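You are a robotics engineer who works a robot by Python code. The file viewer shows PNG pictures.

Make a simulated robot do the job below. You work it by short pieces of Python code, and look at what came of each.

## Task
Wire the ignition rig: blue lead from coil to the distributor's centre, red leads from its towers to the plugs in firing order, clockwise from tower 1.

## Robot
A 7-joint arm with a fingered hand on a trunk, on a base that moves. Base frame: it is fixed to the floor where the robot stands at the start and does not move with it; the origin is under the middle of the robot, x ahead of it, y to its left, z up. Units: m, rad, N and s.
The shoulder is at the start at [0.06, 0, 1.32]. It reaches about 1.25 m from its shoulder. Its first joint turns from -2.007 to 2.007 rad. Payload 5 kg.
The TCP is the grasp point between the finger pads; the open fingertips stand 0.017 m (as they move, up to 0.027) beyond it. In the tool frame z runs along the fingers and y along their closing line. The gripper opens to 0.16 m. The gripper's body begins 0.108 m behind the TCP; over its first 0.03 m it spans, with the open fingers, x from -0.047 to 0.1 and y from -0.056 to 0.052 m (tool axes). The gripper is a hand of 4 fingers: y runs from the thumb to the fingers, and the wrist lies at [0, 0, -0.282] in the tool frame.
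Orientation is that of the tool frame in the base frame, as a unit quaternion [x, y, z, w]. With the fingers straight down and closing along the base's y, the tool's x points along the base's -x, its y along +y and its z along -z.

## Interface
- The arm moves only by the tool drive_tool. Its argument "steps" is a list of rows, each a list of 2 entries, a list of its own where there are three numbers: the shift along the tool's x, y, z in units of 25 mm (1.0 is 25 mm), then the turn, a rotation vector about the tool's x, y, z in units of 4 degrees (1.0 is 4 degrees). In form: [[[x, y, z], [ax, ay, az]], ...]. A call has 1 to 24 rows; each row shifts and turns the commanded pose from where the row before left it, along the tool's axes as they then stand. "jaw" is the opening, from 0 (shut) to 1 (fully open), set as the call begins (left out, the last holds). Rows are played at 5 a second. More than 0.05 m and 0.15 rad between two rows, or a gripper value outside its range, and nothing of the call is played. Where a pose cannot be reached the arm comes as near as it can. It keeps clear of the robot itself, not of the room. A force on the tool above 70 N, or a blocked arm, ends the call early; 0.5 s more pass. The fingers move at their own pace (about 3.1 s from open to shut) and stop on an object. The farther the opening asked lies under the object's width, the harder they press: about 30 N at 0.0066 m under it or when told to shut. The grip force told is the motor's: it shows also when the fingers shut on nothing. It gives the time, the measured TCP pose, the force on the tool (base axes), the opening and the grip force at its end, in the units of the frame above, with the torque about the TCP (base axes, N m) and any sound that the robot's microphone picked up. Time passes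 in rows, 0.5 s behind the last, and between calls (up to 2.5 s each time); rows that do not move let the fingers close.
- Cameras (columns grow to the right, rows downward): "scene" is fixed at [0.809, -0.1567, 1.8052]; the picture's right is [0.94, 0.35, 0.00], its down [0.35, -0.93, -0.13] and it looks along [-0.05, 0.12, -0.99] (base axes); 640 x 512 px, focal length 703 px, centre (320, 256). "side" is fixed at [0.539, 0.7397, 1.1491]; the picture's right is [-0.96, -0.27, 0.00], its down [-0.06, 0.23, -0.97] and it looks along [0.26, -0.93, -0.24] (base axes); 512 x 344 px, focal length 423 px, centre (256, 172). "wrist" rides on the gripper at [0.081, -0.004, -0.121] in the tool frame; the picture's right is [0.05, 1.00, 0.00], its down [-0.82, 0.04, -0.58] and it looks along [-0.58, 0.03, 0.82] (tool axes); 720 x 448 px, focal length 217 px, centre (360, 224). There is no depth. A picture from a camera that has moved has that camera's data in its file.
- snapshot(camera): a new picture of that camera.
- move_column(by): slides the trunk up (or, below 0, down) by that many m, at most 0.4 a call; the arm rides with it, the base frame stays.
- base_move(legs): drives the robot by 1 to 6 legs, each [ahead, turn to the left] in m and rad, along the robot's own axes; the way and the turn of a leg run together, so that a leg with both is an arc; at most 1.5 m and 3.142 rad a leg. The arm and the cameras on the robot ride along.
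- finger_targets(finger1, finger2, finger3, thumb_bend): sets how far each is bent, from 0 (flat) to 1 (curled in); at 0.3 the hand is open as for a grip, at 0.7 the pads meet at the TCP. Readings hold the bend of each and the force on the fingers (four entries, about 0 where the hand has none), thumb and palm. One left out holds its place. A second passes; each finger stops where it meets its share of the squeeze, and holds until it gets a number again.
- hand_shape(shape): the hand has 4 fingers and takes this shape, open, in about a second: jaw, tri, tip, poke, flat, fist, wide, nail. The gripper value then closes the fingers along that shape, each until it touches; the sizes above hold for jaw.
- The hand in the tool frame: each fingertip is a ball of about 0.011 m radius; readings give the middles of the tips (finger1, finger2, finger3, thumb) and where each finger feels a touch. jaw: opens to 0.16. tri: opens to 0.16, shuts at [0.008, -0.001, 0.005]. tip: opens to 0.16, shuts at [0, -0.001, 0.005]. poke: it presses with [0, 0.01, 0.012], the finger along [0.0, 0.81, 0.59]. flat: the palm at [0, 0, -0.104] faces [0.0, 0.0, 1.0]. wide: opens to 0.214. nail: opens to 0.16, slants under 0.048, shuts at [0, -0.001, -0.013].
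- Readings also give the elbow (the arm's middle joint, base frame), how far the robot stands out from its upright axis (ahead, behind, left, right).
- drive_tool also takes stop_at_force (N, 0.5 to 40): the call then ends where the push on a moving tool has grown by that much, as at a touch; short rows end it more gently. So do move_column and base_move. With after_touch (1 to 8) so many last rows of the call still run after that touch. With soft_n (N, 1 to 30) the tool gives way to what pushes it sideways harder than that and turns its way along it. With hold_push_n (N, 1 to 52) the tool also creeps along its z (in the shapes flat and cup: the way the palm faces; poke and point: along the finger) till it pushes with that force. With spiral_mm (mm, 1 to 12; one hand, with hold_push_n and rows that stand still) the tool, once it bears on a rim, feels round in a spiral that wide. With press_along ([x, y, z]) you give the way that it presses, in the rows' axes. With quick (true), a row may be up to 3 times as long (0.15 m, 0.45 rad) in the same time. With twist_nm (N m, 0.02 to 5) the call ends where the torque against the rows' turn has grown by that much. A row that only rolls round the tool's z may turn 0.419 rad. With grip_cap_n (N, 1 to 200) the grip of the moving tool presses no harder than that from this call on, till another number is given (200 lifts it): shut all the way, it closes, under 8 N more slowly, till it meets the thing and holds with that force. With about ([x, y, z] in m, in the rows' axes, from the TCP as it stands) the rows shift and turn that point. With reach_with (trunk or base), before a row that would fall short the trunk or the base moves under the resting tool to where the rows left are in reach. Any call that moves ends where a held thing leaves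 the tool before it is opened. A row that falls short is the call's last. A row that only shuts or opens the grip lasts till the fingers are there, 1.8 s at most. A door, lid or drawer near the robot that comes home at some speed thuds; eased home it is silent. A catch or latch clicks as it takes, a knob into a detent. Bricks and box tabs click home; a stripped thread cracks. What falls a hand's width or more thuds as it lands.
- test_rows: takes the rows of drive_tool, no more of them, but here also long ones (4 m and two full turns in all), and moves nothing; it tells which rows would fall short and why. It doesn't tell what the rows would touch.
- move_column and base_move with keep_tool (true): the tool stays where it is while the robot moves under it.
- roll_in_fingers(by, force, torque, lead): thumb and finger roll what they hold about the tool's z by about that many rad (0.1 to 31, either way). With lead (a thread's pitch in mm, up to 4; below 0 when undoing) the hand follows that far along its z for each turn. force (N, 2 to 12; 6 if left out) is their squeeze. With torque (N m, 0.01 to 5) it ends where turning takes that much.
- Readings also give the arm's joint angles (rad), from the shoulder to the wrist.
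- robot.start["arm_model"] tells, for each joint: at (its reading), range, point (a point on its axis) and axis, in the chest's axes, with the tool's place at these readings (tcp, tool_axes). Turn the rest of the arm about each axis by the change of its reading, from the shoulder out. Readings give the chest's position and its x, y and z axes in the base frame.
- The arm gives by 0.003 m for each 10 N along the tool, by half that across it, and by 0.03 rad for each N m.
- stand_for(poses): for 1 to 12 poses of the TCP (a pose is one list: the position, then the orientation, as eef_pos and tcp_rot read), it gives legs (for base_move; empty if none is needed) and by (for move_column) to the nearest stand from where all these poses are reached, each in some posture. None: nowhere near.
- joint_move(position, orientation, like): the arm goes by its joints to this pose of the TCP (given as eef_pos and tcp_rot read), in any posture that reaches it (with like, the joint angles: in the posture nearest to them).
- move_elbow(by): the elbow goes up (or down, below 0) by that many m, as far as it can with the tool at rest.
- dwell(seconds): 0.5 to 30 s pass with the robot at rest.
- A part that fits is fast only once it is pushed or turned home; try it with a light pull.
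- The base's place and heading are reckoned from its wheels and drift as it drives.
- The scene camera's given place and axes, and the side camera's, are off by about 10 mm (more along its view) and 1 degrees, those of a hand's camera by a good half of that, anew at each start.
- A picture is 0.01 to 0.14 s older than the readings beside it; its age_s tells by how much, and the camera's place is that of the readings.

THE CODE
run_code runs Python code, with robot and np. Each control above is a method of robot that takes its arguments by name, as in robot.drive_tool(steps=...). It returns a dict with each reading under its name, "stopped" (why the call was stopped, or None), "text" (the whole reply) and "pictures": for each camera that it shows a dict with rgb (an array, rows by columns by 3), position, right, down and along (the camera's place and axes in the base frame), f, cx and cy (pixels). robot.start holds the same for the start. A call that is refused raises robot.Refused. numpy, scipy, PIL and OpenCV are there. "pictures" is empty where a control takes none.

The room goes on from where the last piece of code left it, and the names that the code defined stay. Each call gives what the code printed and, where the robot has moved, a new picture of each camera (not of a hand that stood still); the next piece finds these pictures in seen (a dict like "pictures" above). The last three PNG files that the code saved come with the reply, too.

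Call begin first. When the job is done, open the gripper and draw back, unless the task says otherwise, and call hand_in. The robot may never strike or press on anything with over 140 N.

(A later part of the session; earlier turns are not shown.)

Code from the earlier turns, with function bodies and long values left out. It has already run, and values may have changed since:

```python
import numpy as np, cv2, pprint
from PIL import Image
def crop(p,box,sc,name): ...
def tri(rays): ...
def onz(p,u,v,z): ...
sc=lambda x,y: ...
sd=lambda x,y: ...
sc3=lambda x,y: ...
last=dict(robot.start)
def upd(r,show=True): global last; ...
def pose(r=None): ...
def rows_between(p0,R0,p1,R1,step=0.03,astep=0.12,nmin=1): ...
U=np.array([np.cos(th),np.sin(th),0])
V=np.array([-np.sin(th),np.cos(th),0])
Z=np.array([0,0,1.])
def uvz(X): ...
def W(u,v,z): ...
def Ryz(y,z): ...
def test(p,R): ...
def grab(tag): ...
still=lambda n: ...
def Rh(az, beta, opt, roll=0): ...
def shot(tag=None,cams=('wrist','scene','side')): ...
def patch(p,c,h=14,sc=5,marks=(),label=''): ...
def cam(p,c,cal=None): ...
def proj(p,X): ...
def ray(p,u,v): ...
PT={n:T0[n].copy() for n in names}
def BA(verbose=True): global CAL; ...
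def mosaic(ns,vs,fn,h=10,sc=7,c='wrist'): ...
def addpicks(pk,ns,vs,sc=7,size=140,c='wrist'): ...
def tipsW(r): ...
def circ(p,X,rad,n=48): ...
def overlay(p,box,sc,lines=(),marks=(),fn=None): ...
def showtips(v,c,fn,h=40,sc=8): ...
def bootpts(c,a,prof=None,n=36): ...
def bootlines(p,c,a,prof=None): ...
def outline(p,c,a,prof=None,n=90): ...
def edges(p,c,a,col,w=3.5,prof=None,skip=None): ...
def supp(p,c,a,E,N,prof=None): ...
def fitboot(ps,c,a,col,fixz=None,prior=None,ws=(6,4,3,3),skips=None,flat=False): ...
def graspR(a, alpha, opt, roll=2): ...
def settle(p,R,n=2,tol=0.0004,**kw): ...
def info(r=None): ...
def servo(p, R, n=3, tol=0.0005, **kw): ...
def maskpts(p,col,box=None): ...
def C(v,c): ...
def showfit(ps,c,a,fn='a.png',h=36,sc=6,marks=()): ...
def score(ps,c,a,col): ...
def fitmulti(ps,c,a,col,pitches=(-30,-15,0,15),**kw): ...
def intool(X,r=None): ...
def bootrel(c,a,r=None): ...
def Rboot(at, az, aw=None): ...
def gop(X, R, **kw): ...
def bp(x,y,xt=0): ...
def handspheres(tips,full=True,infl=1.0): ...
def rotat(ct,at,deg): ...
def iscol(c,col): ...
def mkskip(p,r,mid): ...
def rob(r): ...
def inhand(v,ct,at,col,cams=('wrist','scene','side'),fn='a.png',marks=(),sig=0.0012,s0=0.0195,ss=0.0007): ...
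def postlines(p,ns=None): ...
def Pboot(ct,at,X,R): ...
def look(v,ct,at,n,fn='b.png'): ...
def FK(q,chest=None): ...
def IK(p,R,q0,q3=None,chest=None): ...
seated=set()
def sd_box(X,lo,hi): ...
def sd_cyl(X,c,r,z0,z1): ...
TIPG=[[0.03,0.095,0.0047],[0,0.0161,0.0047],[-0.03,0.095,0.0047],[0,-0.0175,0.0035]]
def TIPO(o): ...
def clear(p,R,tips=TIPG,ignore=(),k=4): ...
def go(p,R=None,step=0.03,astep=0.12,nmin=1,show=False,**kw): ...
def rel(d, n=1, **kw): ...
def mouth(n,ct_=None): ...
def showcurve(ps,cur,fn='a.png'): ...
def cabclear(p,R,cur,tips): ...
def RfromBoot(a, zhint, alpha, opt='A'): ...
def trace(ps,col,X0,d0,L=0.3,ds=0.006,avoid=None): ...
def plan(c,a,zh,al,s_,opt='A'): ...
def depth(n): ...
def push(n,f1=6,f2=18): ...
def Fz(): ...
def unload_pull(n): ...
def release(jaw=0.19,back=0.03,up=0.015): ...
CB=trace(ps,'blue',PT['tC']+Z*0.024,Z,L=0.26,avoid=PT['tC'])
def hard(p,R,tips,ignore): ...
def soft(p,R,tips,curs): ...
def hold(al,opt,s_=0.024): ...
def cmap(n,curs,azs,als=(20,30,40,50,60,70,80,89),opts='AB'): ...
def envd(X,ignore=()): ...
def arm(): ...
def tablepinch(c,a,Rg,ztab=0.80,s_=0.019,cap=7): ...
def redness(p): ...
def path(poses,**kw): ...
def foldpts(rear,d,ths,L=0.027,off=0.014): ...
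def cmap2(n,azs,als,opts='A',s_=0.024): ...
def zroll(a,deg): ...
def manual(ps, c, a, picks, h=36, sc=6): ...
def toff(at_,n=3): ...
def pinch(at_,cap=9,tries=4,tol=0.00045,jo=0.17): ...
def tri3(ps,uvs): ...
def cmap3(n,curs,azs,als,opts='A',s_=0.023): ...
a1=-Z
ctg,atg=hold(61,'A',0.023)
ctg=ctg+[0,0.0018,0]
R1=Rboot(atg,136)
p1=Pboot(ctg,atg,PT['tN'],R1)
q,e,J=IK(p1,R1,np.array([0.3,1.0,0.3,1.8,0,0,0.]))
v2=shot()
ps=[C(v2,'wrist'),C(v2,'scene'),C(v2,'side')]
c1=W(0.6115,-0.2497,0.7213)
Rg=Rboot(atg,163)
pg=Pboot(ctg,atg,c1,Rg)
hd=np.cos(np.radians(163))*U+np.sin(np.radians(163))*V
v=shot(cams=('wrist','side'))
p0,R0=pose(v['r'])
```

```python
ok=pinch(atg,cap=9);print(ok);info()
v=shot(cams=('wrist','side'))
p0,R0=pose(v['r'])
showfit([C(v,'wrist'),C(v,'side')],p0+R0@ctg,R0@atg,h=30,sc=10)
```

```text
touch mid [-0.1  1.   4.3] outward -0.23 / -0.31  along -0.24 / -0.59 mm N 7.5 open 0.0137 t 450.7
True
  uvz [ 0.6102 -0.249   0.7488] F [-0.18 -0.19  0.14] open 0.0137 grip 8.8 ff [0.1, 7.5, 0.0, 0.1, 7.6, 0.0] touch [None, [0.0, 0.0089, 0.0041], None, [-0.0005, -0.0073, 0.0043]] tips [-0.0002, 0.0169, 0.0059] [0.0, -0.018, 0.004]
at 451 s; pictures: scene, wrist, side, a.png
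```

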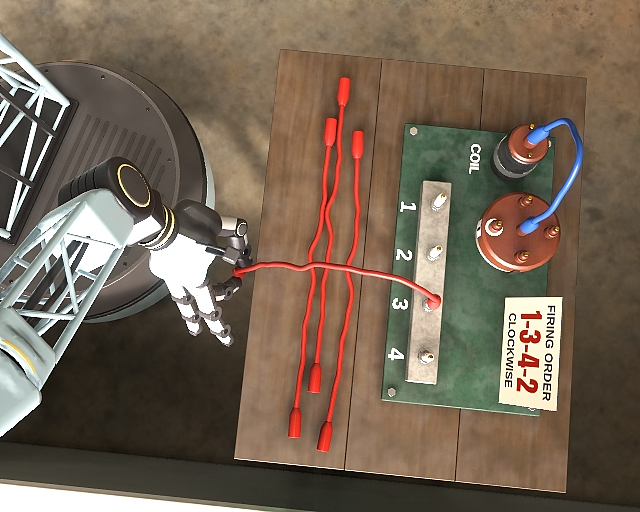

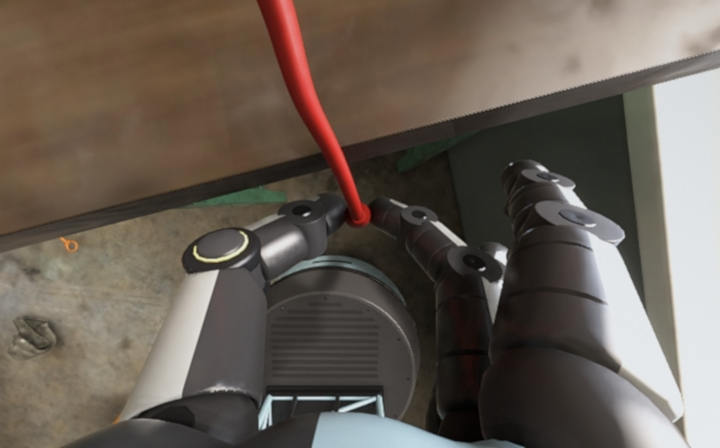

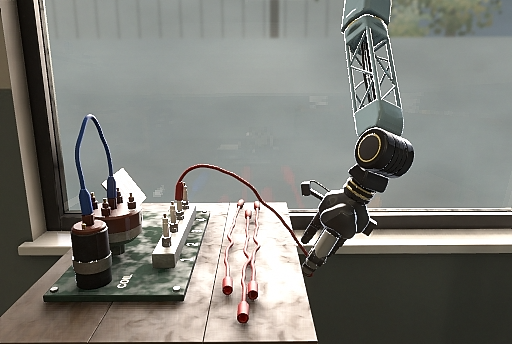

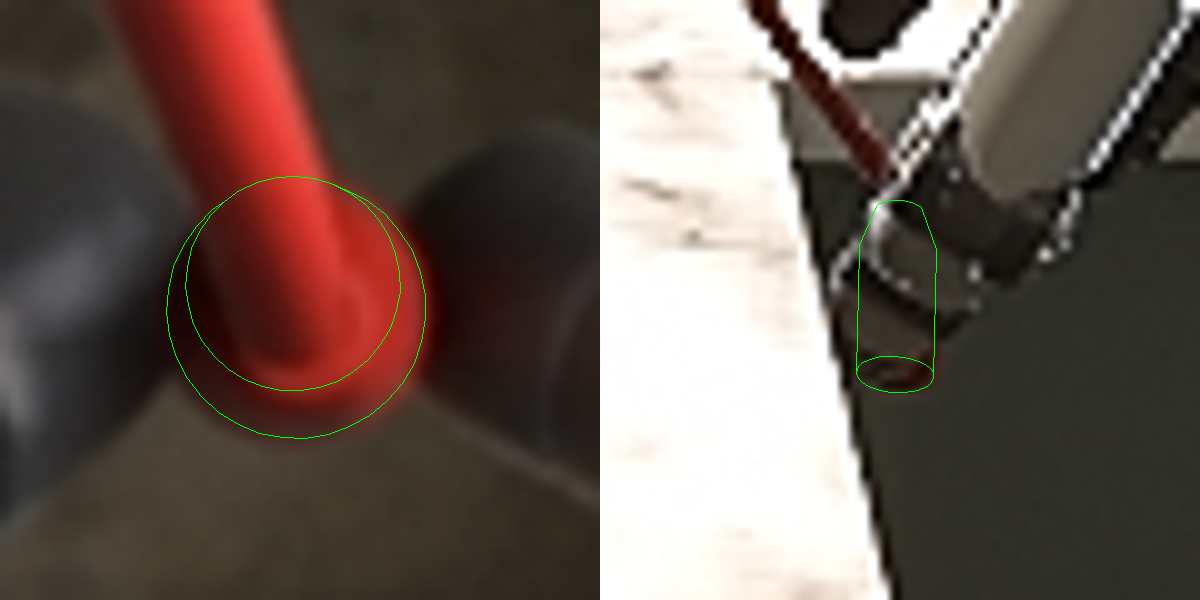

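```python
ct,at=ctg.copy(),atg.copy()
rel(W(-0.006,0,0.07),6,stop_at_force=4,grip_cap_n=18);info()
R1=Rboot(at,155);R2=Rboot(at,142)
path([(W(0.615,-0.225,0.90),R1),(W(0.68,-0.12,0.97),R2),(W(0.78,-0.05,1.0),Rboot(at,137))],step=0.02,astep=0.07);info();arm()
toff(at,1)
v=shot()
p0,R0=pose(v['r'])
showfit([C(v,'wrist'),C(v,'scene'),C(v,'side')],p0+R0@ct,R0@at,h=24,sc=10)
```

```text
uvz [ 0.6037 -0.2474  0.8188] F [-0.44 -0.09  0.  ] open 0.0138 grip 18.0 ff [0.1, 15.6, 0.0, 0.0, 15.5, 0.0] touch [None, [0.0001, 0.0081, 0.0046], None, [0.0008, -0.0067, 0.0036]] tips [0.0, 0.0169, 0.005] [-0.0004, -0.0167, 0.0024] 
  uvz [ 0.78   -0.0502  1.0001] F [ 0.22  0.04 -0.5 ] open 0.0138 grip 17.8 ff [0.1, 15.6, 0.0, 0.1, 15.8, 0.0] touch [None, [-0.0001, 0.0096, 0.0051], None, [-0.0007, -0.0068, 0.0049]] tips [0.0001, 0.0166, 0.0054] [-0.0004, -0.0167, 0.0024] 
  q [0.379, 1.386, 0.953, 2.138, 0.984, -1.312, 0.843] elbow [ 0.61 -0.32  1.52]
  touch mid [0.7 0.8 4.6] outward 0.59 / 1.06  along -0.38 / 0.16 mm N 15.6 open 0.0138 t 459.7
at 460 s; pictures: scene, wrist, side, a.png
```

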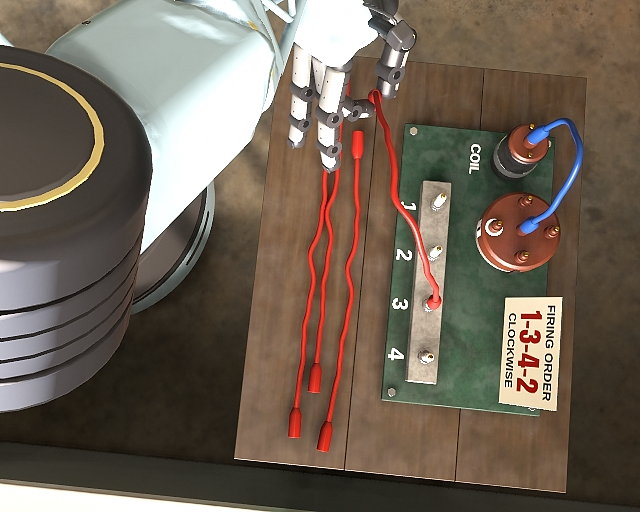

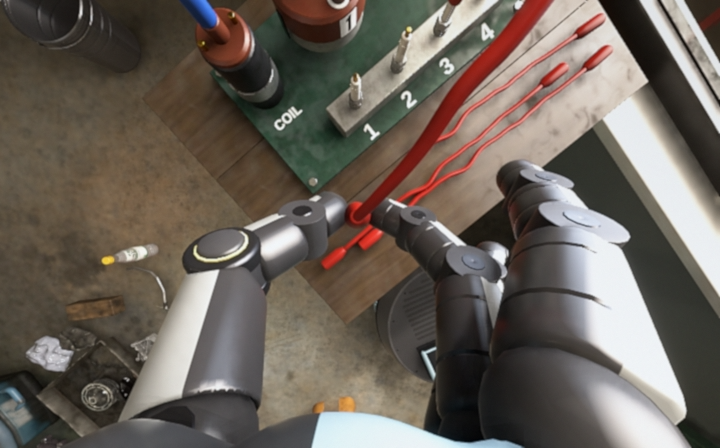

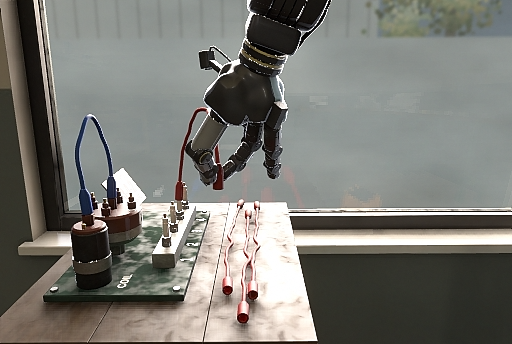

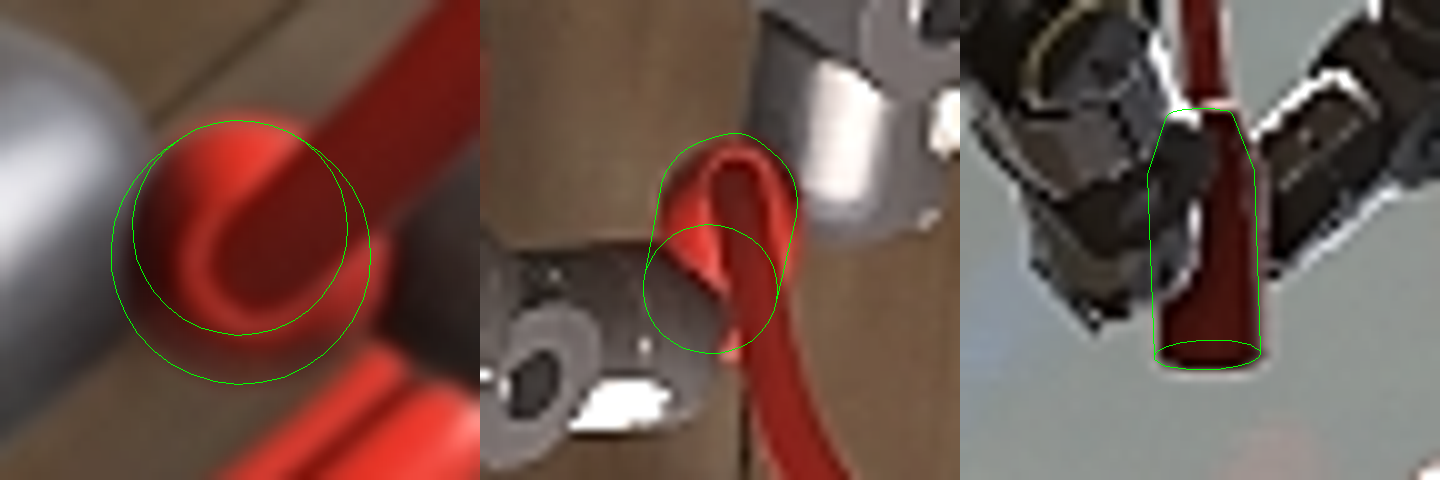

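```python
TP=last['fingertips']
for az in(132,136,140):
  R1=Rboot(at,az)
  for ad in(135,160,180,200):
    hd=np.cos(np.radians(ad))*U+np.sin(np.radians(ad))*V;row=''
    for d,h in((0.09,0.02),(0.06,0.02),(0.04,0.018),(0.02,0.015),(0,0.014),(0,0.0),(0,-0.015)):
        p1=Pboot(ct,at,PT['tN']+hd*d+Z*h,R1);hh=hard(p1,R1,TP,['tN']);s2,thr=soft(p1,R1,TP,[CB])
        row+=' %3.0f %-4s%4.0f%s|'%(hh[0]*1e3,hh[1][:4],s2*1e3,'T' if thr else ' ')
    print(az,ad,row)
```

```text
132 135   30 coil  36 |  15 coil  13 |  13 coil  -4 |  19 coil -17 |  11 tC   -17 |   9 tC   -13 |   9 tC    -9 |
132 160   50 coil  52 |  32 coil  23 |  24 coil   3 |  23 coil -11 |  11 tC   -17 |   9 tC   -13 |   9 tC    -9 |
132 180   61 p1    57 |  43 coil  28 |  33 coil   9 |  23 tC    -5 |  11 tC   -17 |   9 tC   -13 |   9 tC    -9 |
132 200   44 t1    58 |  35 tC    32 |  26 tC    15 |  18 tC    -1 |  11 tC   -17 |   9 tC   -13 |   9 tC    -9 |
136 135   32 coil  38 |  15 coil  15 |  13 coil  -0 |  18 coil -15 |  10 tC   -14 |   8 tC   -11 |   8 tC    -7 |
136 160   52 coil  56 |  33 coil  27 |  24 coil   7 |  22 coil -10 |  10 tC   -14 |   8 tC   -11 |   8 tC    -7 |
136 180   61 p1    61 |  44 coil  31 |  33 coil  12 |  22 tC    -4 |  10 tC   -14 |   8 tC   -11 |   8 tC    -7 |
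136 200   45 t1    59 |  36 tC    35 |  27 tC    17 |  17 tC     1 |  10 tC   -14 |   8 tC   -11 |   8 tC    -7 |
140 135   33 coil  40 |  16 coil  18 |  13 coil   3 |  17 coil -11 |   9 tC   -13 |   6 tC    -8 |   6 tC    -5 |
140 160   54 coil  59 |  34 coil  31 |  25 coil  12 |  22 coil  -7 |   9 tC   -13 |   6 tC    -8 |   6 tC    -5 |
140 180   61 p1    65 |  45 t1    35 |  34 coil  16 |  21 tC    -2 |   9 tC   -13 |   6 tC    -8 |   6 tC    -5 |
140 200   46 t1    61 |  37 tC    38 |  28 tC    19 |  16 tC     2 |   9 tC   -13 |   6 tC    -8 |   6 tC    -5 |
at 460 s; pictures: none, as the robot has not moved
```

```python
R1=Rboot(at,138)
P=[(Pboot(ct,at,W(0.87,-0.10,0.975),R1),R1),(Pboot(ct,at,PT['tN']+W(-0.07,0,0.022),R1),R1),(Pboot(ct,at,PT['tN']+W(-0.035,0,0.018),R1),R1)]
for p_,R_ in P:print(clear(p_,R_,TP))
path(P,step=0.016);info();arm()
toff(at,1)
v=shot()
ct2,at2=inhand(v,ct,at,'red',s0=0.023,ss=0.001,sig=0.002)
look(v,ct,at,'tN')
```

```text
coil_cable 90 p1 92 coil 95 coilbody 108
coil_cable 40 coil 52 t1 52 p3_cable 54
coil_cable 14 coil 31 t1 34 tC 34
  uvz [ 0.9553 -0.1375  0.9733] F [ 0.46 -0.23 -0.1 ] open 0.0138 grip 17.6 ff [0.0, 15.6, 0.0, 0.1, 15.7, 0.0] touch [None, [-0.0002, 0.0091, 0.0053], None, [-0.0002, -0.007, 0.004]] tips [0.0001, 0.0166, 0.0054] [-0.0004, -0.0167, 0.0024] 
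  q [0.387, 1.44, 0.934, 1.695, 1.065, -1.077, 0.463] elbow [ 0.61 -0.33  1.49]
  touch mid [-0.1  0.3  4.1] outward -0.33 / 0.14  along -0.39 / 0.15 mm N 15.5 open 0.0138 t 464.3
  n [44, 25, 40] [0.14, 0.15, 0.23] world [ 0.955  -0.1412  0.9465] [ 0.0096 -0.0189 -0.9998] fixed-cam shift [-0.0001 -0.0001  0.0004]
  boot in tool [-0.0109  0.0032  0.0246] [-0.4677  0.011   0.8838] s=22.9 mm off y 3.5, outward -0.2 mm alpha 62.1
  mouth - bead (uvz, mm) [-34.5  -0.5  17.3] axis [ 0.0027  0.0023 -1.    ]
at 465 s; pictures: scene, wrist, side, a.png, b.png
```

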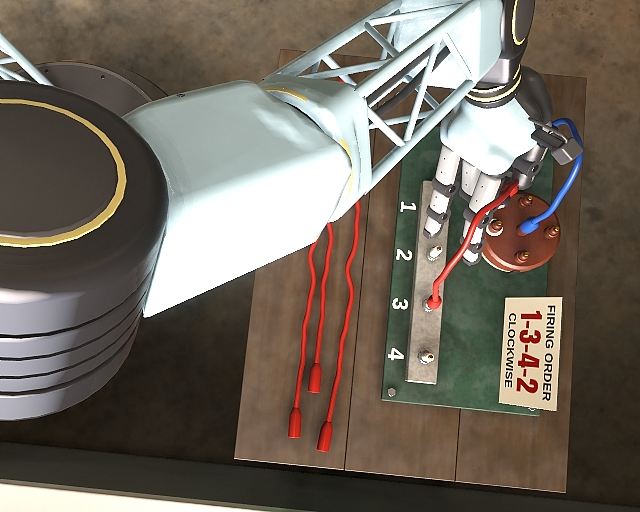

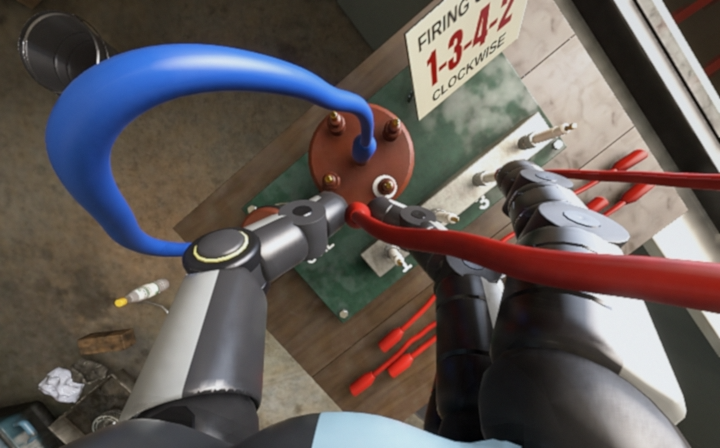

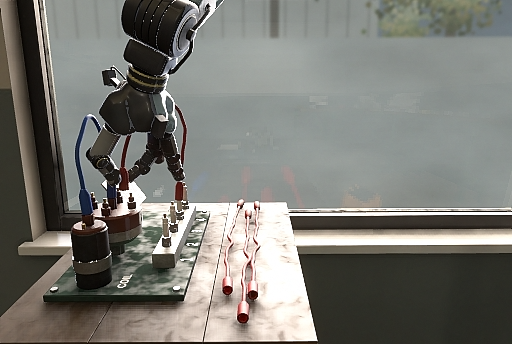

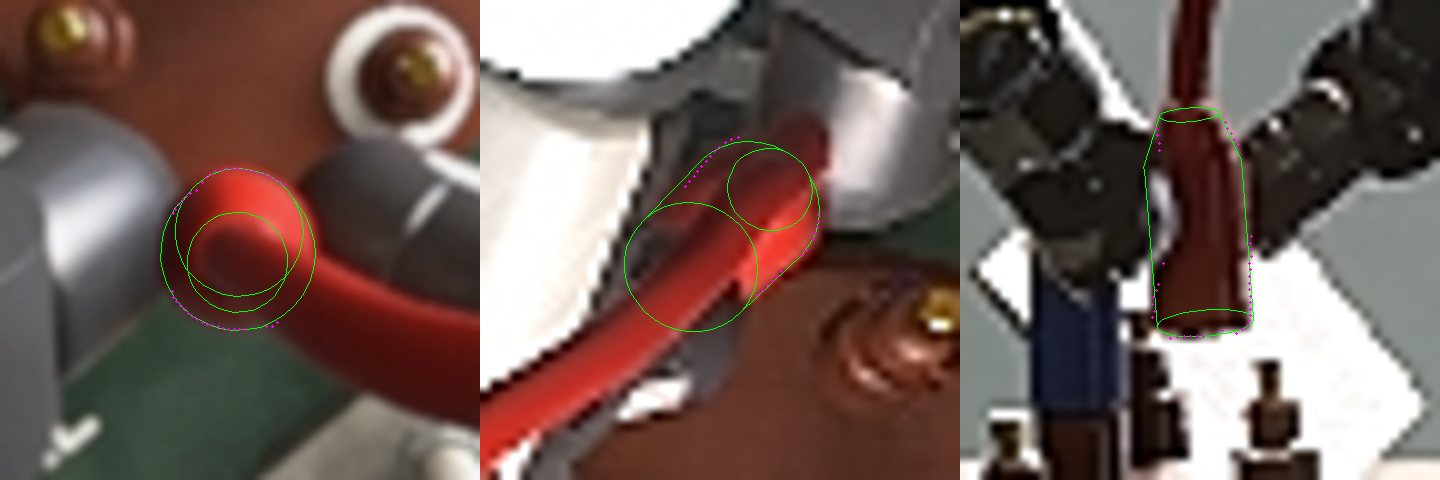

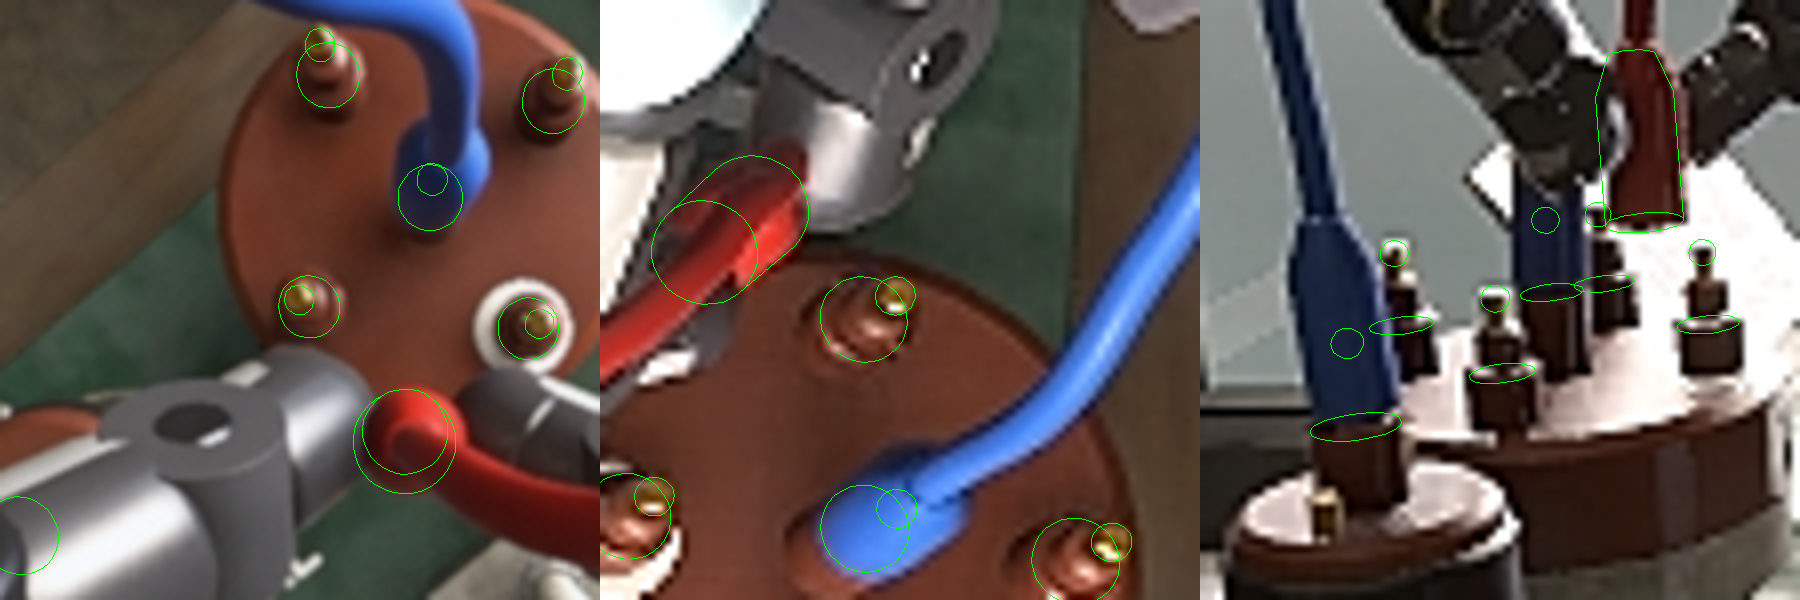

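```python
ct,at=ct2,at2
p0,R0=pose()
pt=Pboot(ct,at,PT['tN']+Z*0.010,R0)
go(pt,R0,step=0.006,stop_at_force=4);info()
servo(pt,R0,n=1,tol=0.0008)
v=shot()
look(v,ct,at,'tN')
```

```text
uvz [ 0.9915 -0.1352  0.9652] F [-0.71 -0.32  0.9 ] open 0.0138 grip 17.4 ff [0.0, 15.6, 0.0, 0.0, 15.8, 0.1] touch [None, [0.0, 0.0098, 0.0054], None, [0.0004, -0.0069, 0.0037]] tips [0.0001, 0.0166, 0.0054] [-0.0004, -0.0167, 0.0024] 
  mouth - bead (uvz, mm) [-0.1 -0.3 10.9] axis [ 0.0136 -0.0246 -0.9996]
at 468 s; pictures: scene, wrist, side, b.png
```

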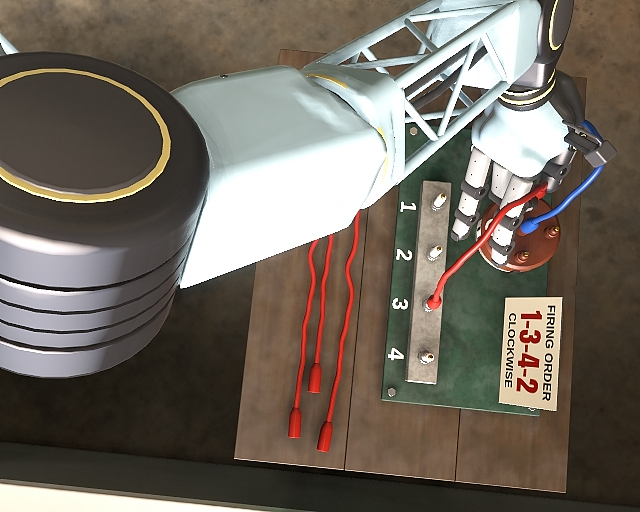

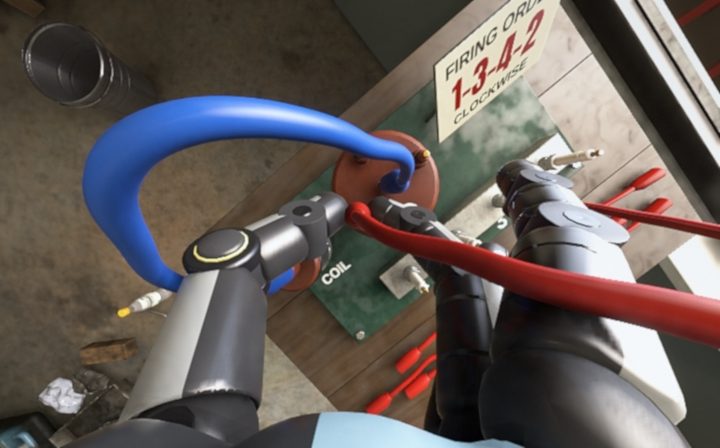

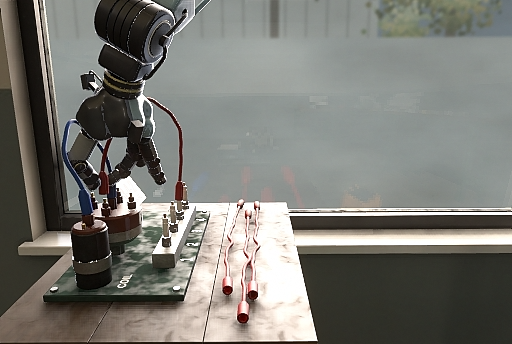

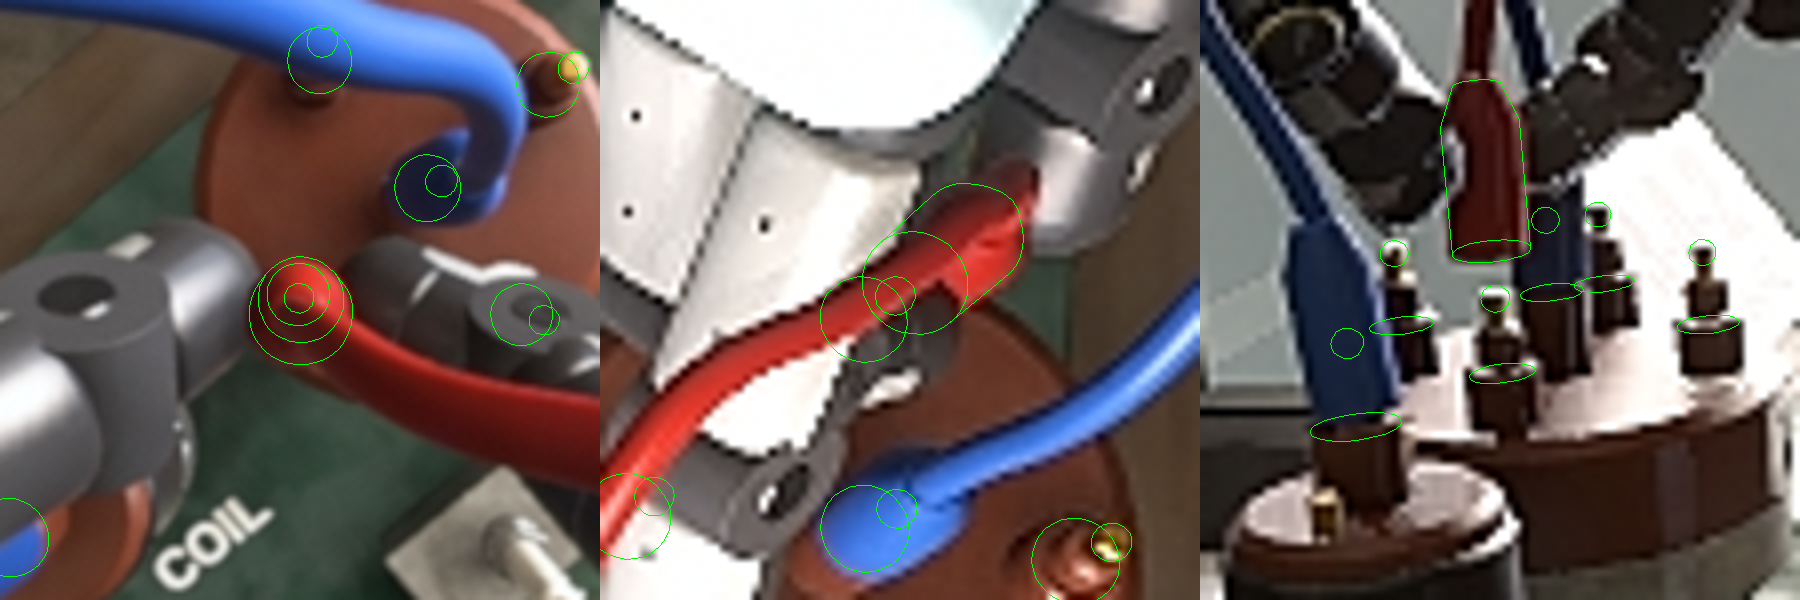

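```python
upd(robot.drive_tool(steps=still(1),grip_cap_n=24),False)
ok=push('tN')
if ok and 'snap' in str(last.get('heard','')): unload_pull('tN')
v=shot();look(v,ct,at,'tN')
```

```text
uvz [ 0.9904 -0.1368  0.9447] F [-0.95 -1.19  0.2 ] open 0.0138 grip 23.6 ff [0.1, 22.4, 0.0, 0.1, 21.6, 0.1] touch [None, [-0.0003, 0.0089, 0.0056], None, [0.0006, -0.0069, 0.004]] tips [0.0001, 0.0176, 0.0055] [0.0, -0.0165, 0.0033] stopped in row 16: the force on the tool changed by as much as was asked; the commanded pose now lies on the row's line, as far along as the tool got
  mouth - bead [ -0.6  -1.9 -11.1]
  >> heard snap
  uvz [ 0.9906 -0.136   0.94  ] F [ 1.36 -2.24 11.8 ] open 0.0137 grip 23.5 ff [0.0, 23.6, 0.1, 0.1, 23.4, 0.0] touch [None, [0.0004, 0.0099, 0.0047], None, [0.0015, -0.0068, 0.0031]] tips [0.0001, 0.0176, 0.0055] [0.0, -0.0165, 0.0033] 
   heard snap
  mouth - bead [ -0.2  -1.1 -15.8]
  uvz [ 0.9904 -0.136   0.9405] F [ 2.27 -2.17  0.2 ] open 0.0136 grip 24.0 ff [0.1, 22.3, 0.0, 0.1, 22.8, 0.0] touch [None, [0.0001, 0.0088, 0.0045], None, [0.0004, -0.007, 0.0036]] tips [0.0001, 0.0176, 0.0055] [0.0, -0.0165, 0.0033] 
  uvz [ 0.9892 -0.1351  0.9402] F [ 2.76 -1.84 -2.03] open 0.0136 grip 24.2 ff [0.0, 21.9, 0.0, 0.1, 22.3, 0.0] touch [None, [0.0005, 0.0091, 0.0045], None, [0.0, -0.0069, 0.0037]] tips [0.0001, 0.0176, 0.0055] [0.0, -0.0165, 0.0033] 
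  uvz [ 0.9891 -0.1351  0.9404] F [ 2.38 -1.99 -3.96] open 0.0136 grip 23.9 ff [0.1, 21.3, 0.0, 0.0, 21.8, 0.0] touch [None, [-0.0005, 0.0096, 0.005], None, [0.0004, -0.007, 0.0039]] tips [0.0001, 0.0176, 0.0055] [0.0, -0.0165, 0.0033] 
  mouth - bead [ -1.8  -0.2 -15.4]
  holds a pull: True
  mouth - bead (uvz, mm) [ -1.8  -0.2 -15.6] axis [ 0.0117 -0.0279 -0.9995]
at 479 s; pictures: scene, wrist, side, b.png
```

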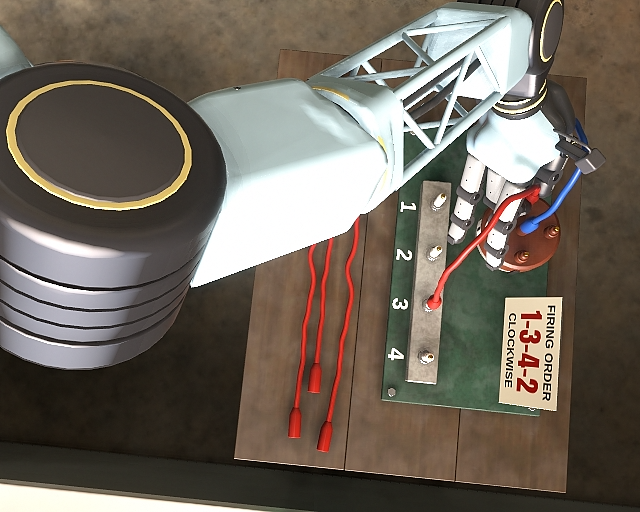

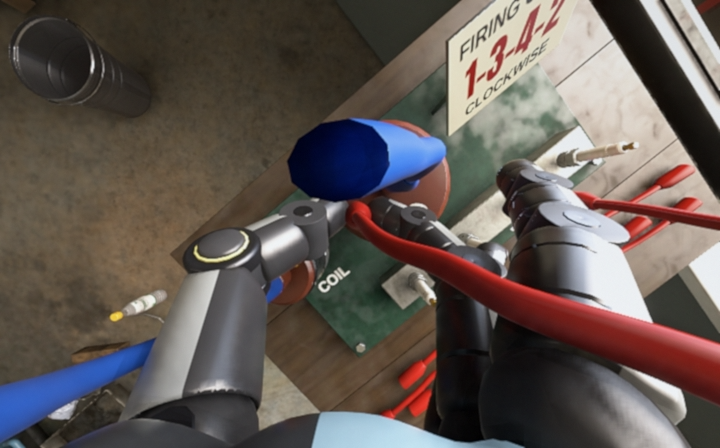

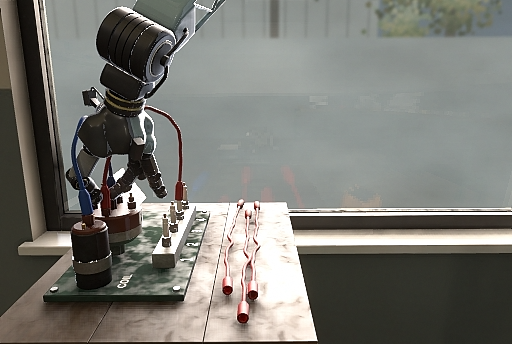

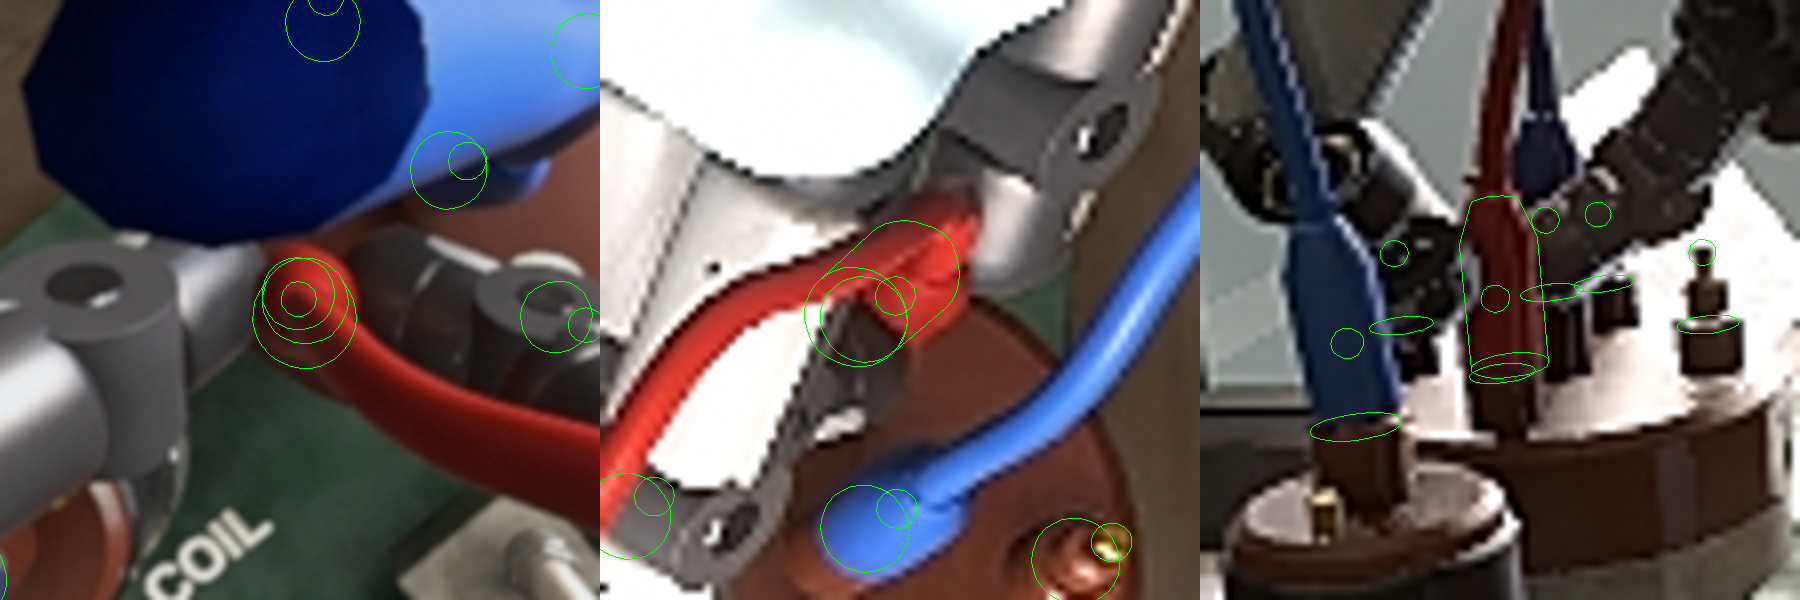

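```python
upd(robot.drive_tool(steps=still(5),jaw=0.15),False);info()
seated.add('tN')
p0,R0=pose();TP=last['fingertips']
P=[(p0+W(-0.012,0.012,0.02),R0),(p0+W(-0.05,0.018,0.04),R0),(p0+W(-0.11,0.04,0.08),R0)]
for p_,R_ in P:print(clear(p_,R_,TP))
path(P[:2],step=0.006,stop_at_force=4);info()
if not last['stopped']:
    path(P[2:]+[(W(0.78,-0.06,1.08),Rboot(at,160))],step=0.02);info();arm()
v=shot()
```

```text
uvz [ 0.9898 -0.1357  0.9399] F [ 0.09 -0.98 -0.47] open 0.0253 grip 0.0 ff [0.0, 0.1, 0.0, 0.1, 0.0, 0.1] touch None tips [0.0003, 0.0227, 0.0061] [-0.0001, -0.0248, 0.0041] 
coil_cable -8 coil 8 tN 8 tN_cable 13
coil_cable 16 coil 27 tN_cable 35 tN 38
coil_cable 81 coil 88 tN_cable 102 p1 107
  uvz [ 0.9393 -0.1194  0.9809] F [-0.43  0.32  0.4 ] open 0.0249 grip 0.0 ff [0.0, 0.1, 0.0, 0.0, 0.1, 0.0] touch None tips [0.0003, 0.0227, 0.0061] [-0.0001, -0.0248, 0.0041] 
  uvz [ 0.7804 -0.0559  1.079 ] F [ 0.08 -0.85  0.  ] open 0.025 grip 0.0 ff [0.0, 0.0, 0.1, 0.0, 0.0, 0.0] touch None tips [0.0003, 0.0227, 0.0061] [-0.0009, -0.0237, 0.004] 
  q [0.529, 1.229, 1.021, 2.276, 0.951, -1.103, 0.499] elbow [ 0.55 -0.37  1.6 ]
at 487 s; pictures: scene, wrist, side
```

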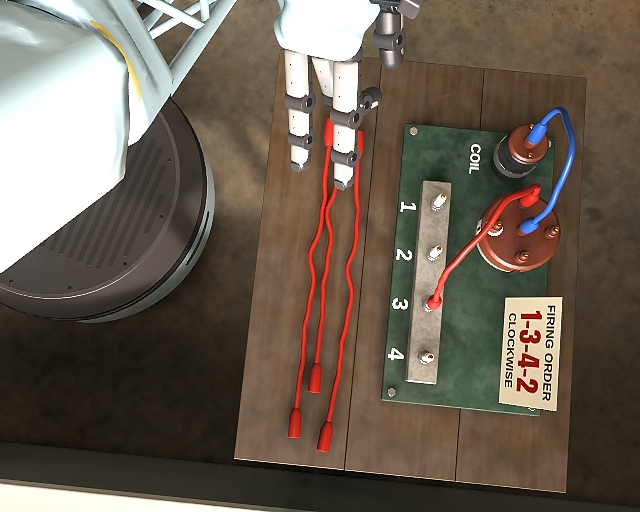

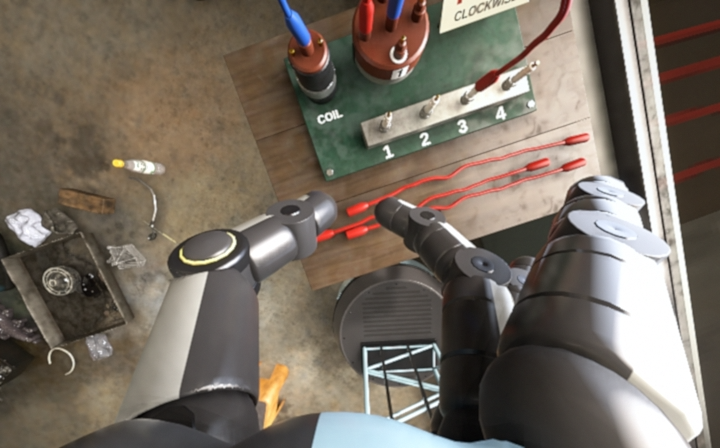

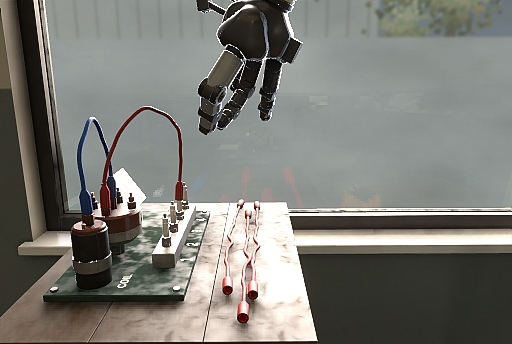

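```python
ps=[C(v,'scene'),C(v,'side'),C(v,'wrist')]
CA=trace(ps[:2],'red',PT['p3']+Z*0.026,Z,L=0.37)
print(np.array([uvz(x) for x in CA[::5]]).round(3),uvz(CA[-1]))
CB=trace(ps[:2],'blue',PT['tC']+Z*0.025,Z,L=0.255)
print(np.array([uvz(x) for x in CB[::5]]).round(3),uvz(CB[-1]))
showcurve(ps[:2],[CA,CB],fn='b.png')
sc=ps[0];BT={}
for n,(m,r_) in dict(r2S=((293.5,437),(296,409)),r3S=((314,391.5),(316.5,364)),r4S=((324,451),(327,423))).items():
    c=onz(sc,*m,0.8083);a=c-onz(sc,*r_,0.8083);a/=np.linalg.norm(a)
    c,a,Es,res=fitboot([sc],c,a,'red',fixz=0.8083,flat=True,ws=(3,3,2.5));BT[n]=(c,a);print(n,uvz(c),uvz(a),res)
Image.fromarray(overlay(sc,(270,345,360,465),6,sum([bootlines(sc,*BT[n]) for n in BT],[]))).save('a.png')
cmap3('t1',[CB,CA],range(150,215,10),(20,30,40,50,60),'A',0.021)
```

```text
[[ 0.887 -0.279  0.925]
 [ 0.88  -0.276  0.954]
 [ 0.877 -0.272  0.983]
 [ 0.875 -0.264  1.012]
 [ 0.877 -0.253  1.04 ]
 [ 0.889 -0.236  1.061]
 [ 0.905 -0.216  1.076]
 [ 0.925 -0.195  1.084]
 [ 0.942 -0.175  1.072]
 [ 0.958 -0.161  1.051]
 [ 0.971 -0.153  1.025]
 [ 0.981 -0.149  0.997]
 [ 0.988 -0.144  0.969]] [ 0.9901 -0.1435  0.963 ]
[[ 0.991 -0.175  0.962]
 [ 0.987 -0.174  0.991]
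 [ 0.992 -0.166  1.019]
 [ 0.991 -0.151  1.046]
 [ 0.99  -0.129  1.066]
 [ 0.994 -0.101  1.068]
 [ 0.992 -0.076  1.051]
 [ 0.993 -0.06   1.026]
 [ 0.991 -0.054  0.997]] [ 0.9906 -0.0526  0.9852]
r2S [ 0.7232 -0.4776  0.8083] [ 0.018  -0.9998 -0.    ] [0.37]
r3S [ 0.7442 -0.4143  0.8083] [ 0.0133 -0.9999 -0.0003] [0.39]
r4S [ 0.7662 -0.4916  0.8083] [-0.0061 -1.      0.0001] [0.59]
t1 A    alpha (20, 30, 40, 50, 60)
 150    3 p3    21 |   7 p3    21 |   6 tN     9 |   5 tN    -3 |   3 tN     7 |
 160  -15 p3    19 | -10 p3    17 |  -5 p3     6 |   2 p3    -5 |   7 p3     2 |
 170  -13 p3    16 |  -7 p3    14 |  -1 p3     3 |   4 p3    -6 |  10 p3    -7 |
 180   -7 p3    15 |   0 p3    15 |   8 p3    -2 |  15 p3    -7 |  17 tN   -17 |
 190   -1 p3    11 |   8 p3    10 |  18 tC    -6 |  18 tC   -11 |  18 tC   -19 |
 200    2 p3     1 |  15 p3    -5 |  15 tC   -13 |  15 tC   -21 |  15 tS   -23 |
 210    6 p3   -18 |  11 tS   -16 |  11 tS   -18 |  11 tS   -21 |  11 tS   -20 |
at 487 s; pictures: b.png, a.png
```

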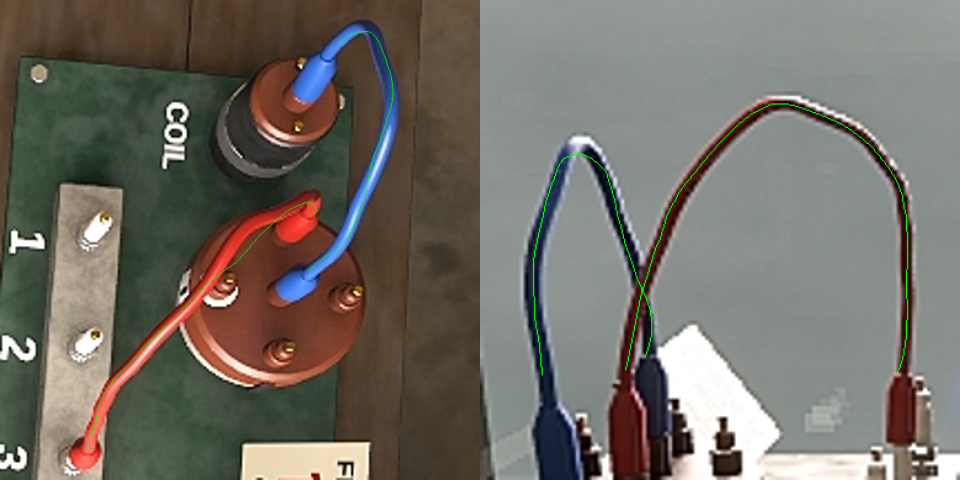

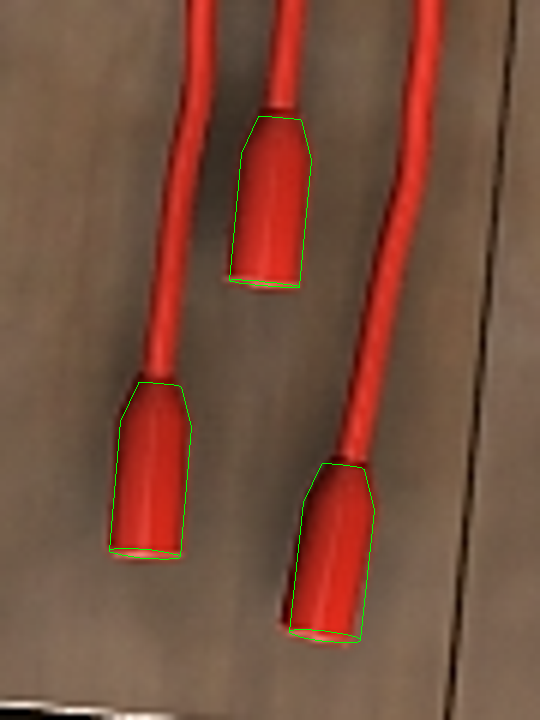

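```python
c,a=BT['r2S'];Rg=graspR(-V,0,'A',0)
pg=c-a*0.019;pg[2]=0.86
P=[(W(0.72,-0.25,1.08),Rboot(hold(70,'A')[1],200)),(W(0.72,-0.42,0.98),Rg),(pg,Rg)]
for p_,R_ in P:print(clear(p_,R_,TIPO(0.03)),soft(p_,R_,TIPO(0.03),[CA]))
path(P,step=0.025,astep=0.12,jaw=0.16);info();arm()
v=shot()
pw=C(v,'wrist')
for n in BT:
    c_,a_,Es,res=fitboot([pw],*BT[n],'red',fixz=0.8083,flat=True,ws=(5,4,3,3));print(n,uvz(c_),uvz(a_),res,len(Es[0][0]))
    if n=='r2S':c2,a2=c_,a_
showfit([pw,C(v,'side')],c2,a2,h=40,sc=6)
```

```text
p3_cable 188 p3 205 p4 214 p2 227 (np.float64(0.13883058499300074), False)
p4 97 p3_cable 114 p3 124 block 141 (np.float64(0.10935281683977031), False)
table 44 block 45 board 54 p4 72 (np.float64(0.14815293834528104), False)
  uvz [ 0.7228 -0.4586  0.8614] F [-0.24  0.27  0.3 ] open 0.0259 grip 0.0 ff [0.0, 0.0, 0.0, 0.0, 0.0, 0.0] touch None tips [0.0003, 0.0227, 0.0061] [-0.0003, -0.0247, 0.0039] 
  q [0.26, 1.269, -0.169, 1.578, 0.503, 0.344, -1.059] elbow [ 0.61 -0.31  1.56]
r2S [ 0.7222 -0.4771  0.8081] [ 0.0148 -0.9999 -0.0005] [0.66] 79
r3S [ 0.743  -0.4136  0.8082] [ 0.0088 -1.     -0.0002] [0.32] 83
r4S [ 0.7658 -0.4915  0.8082] [-0.0073 -1.     -0.0001] [0.32] 43
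at 494 s; pictures: scene, wrist, side, a.png
```

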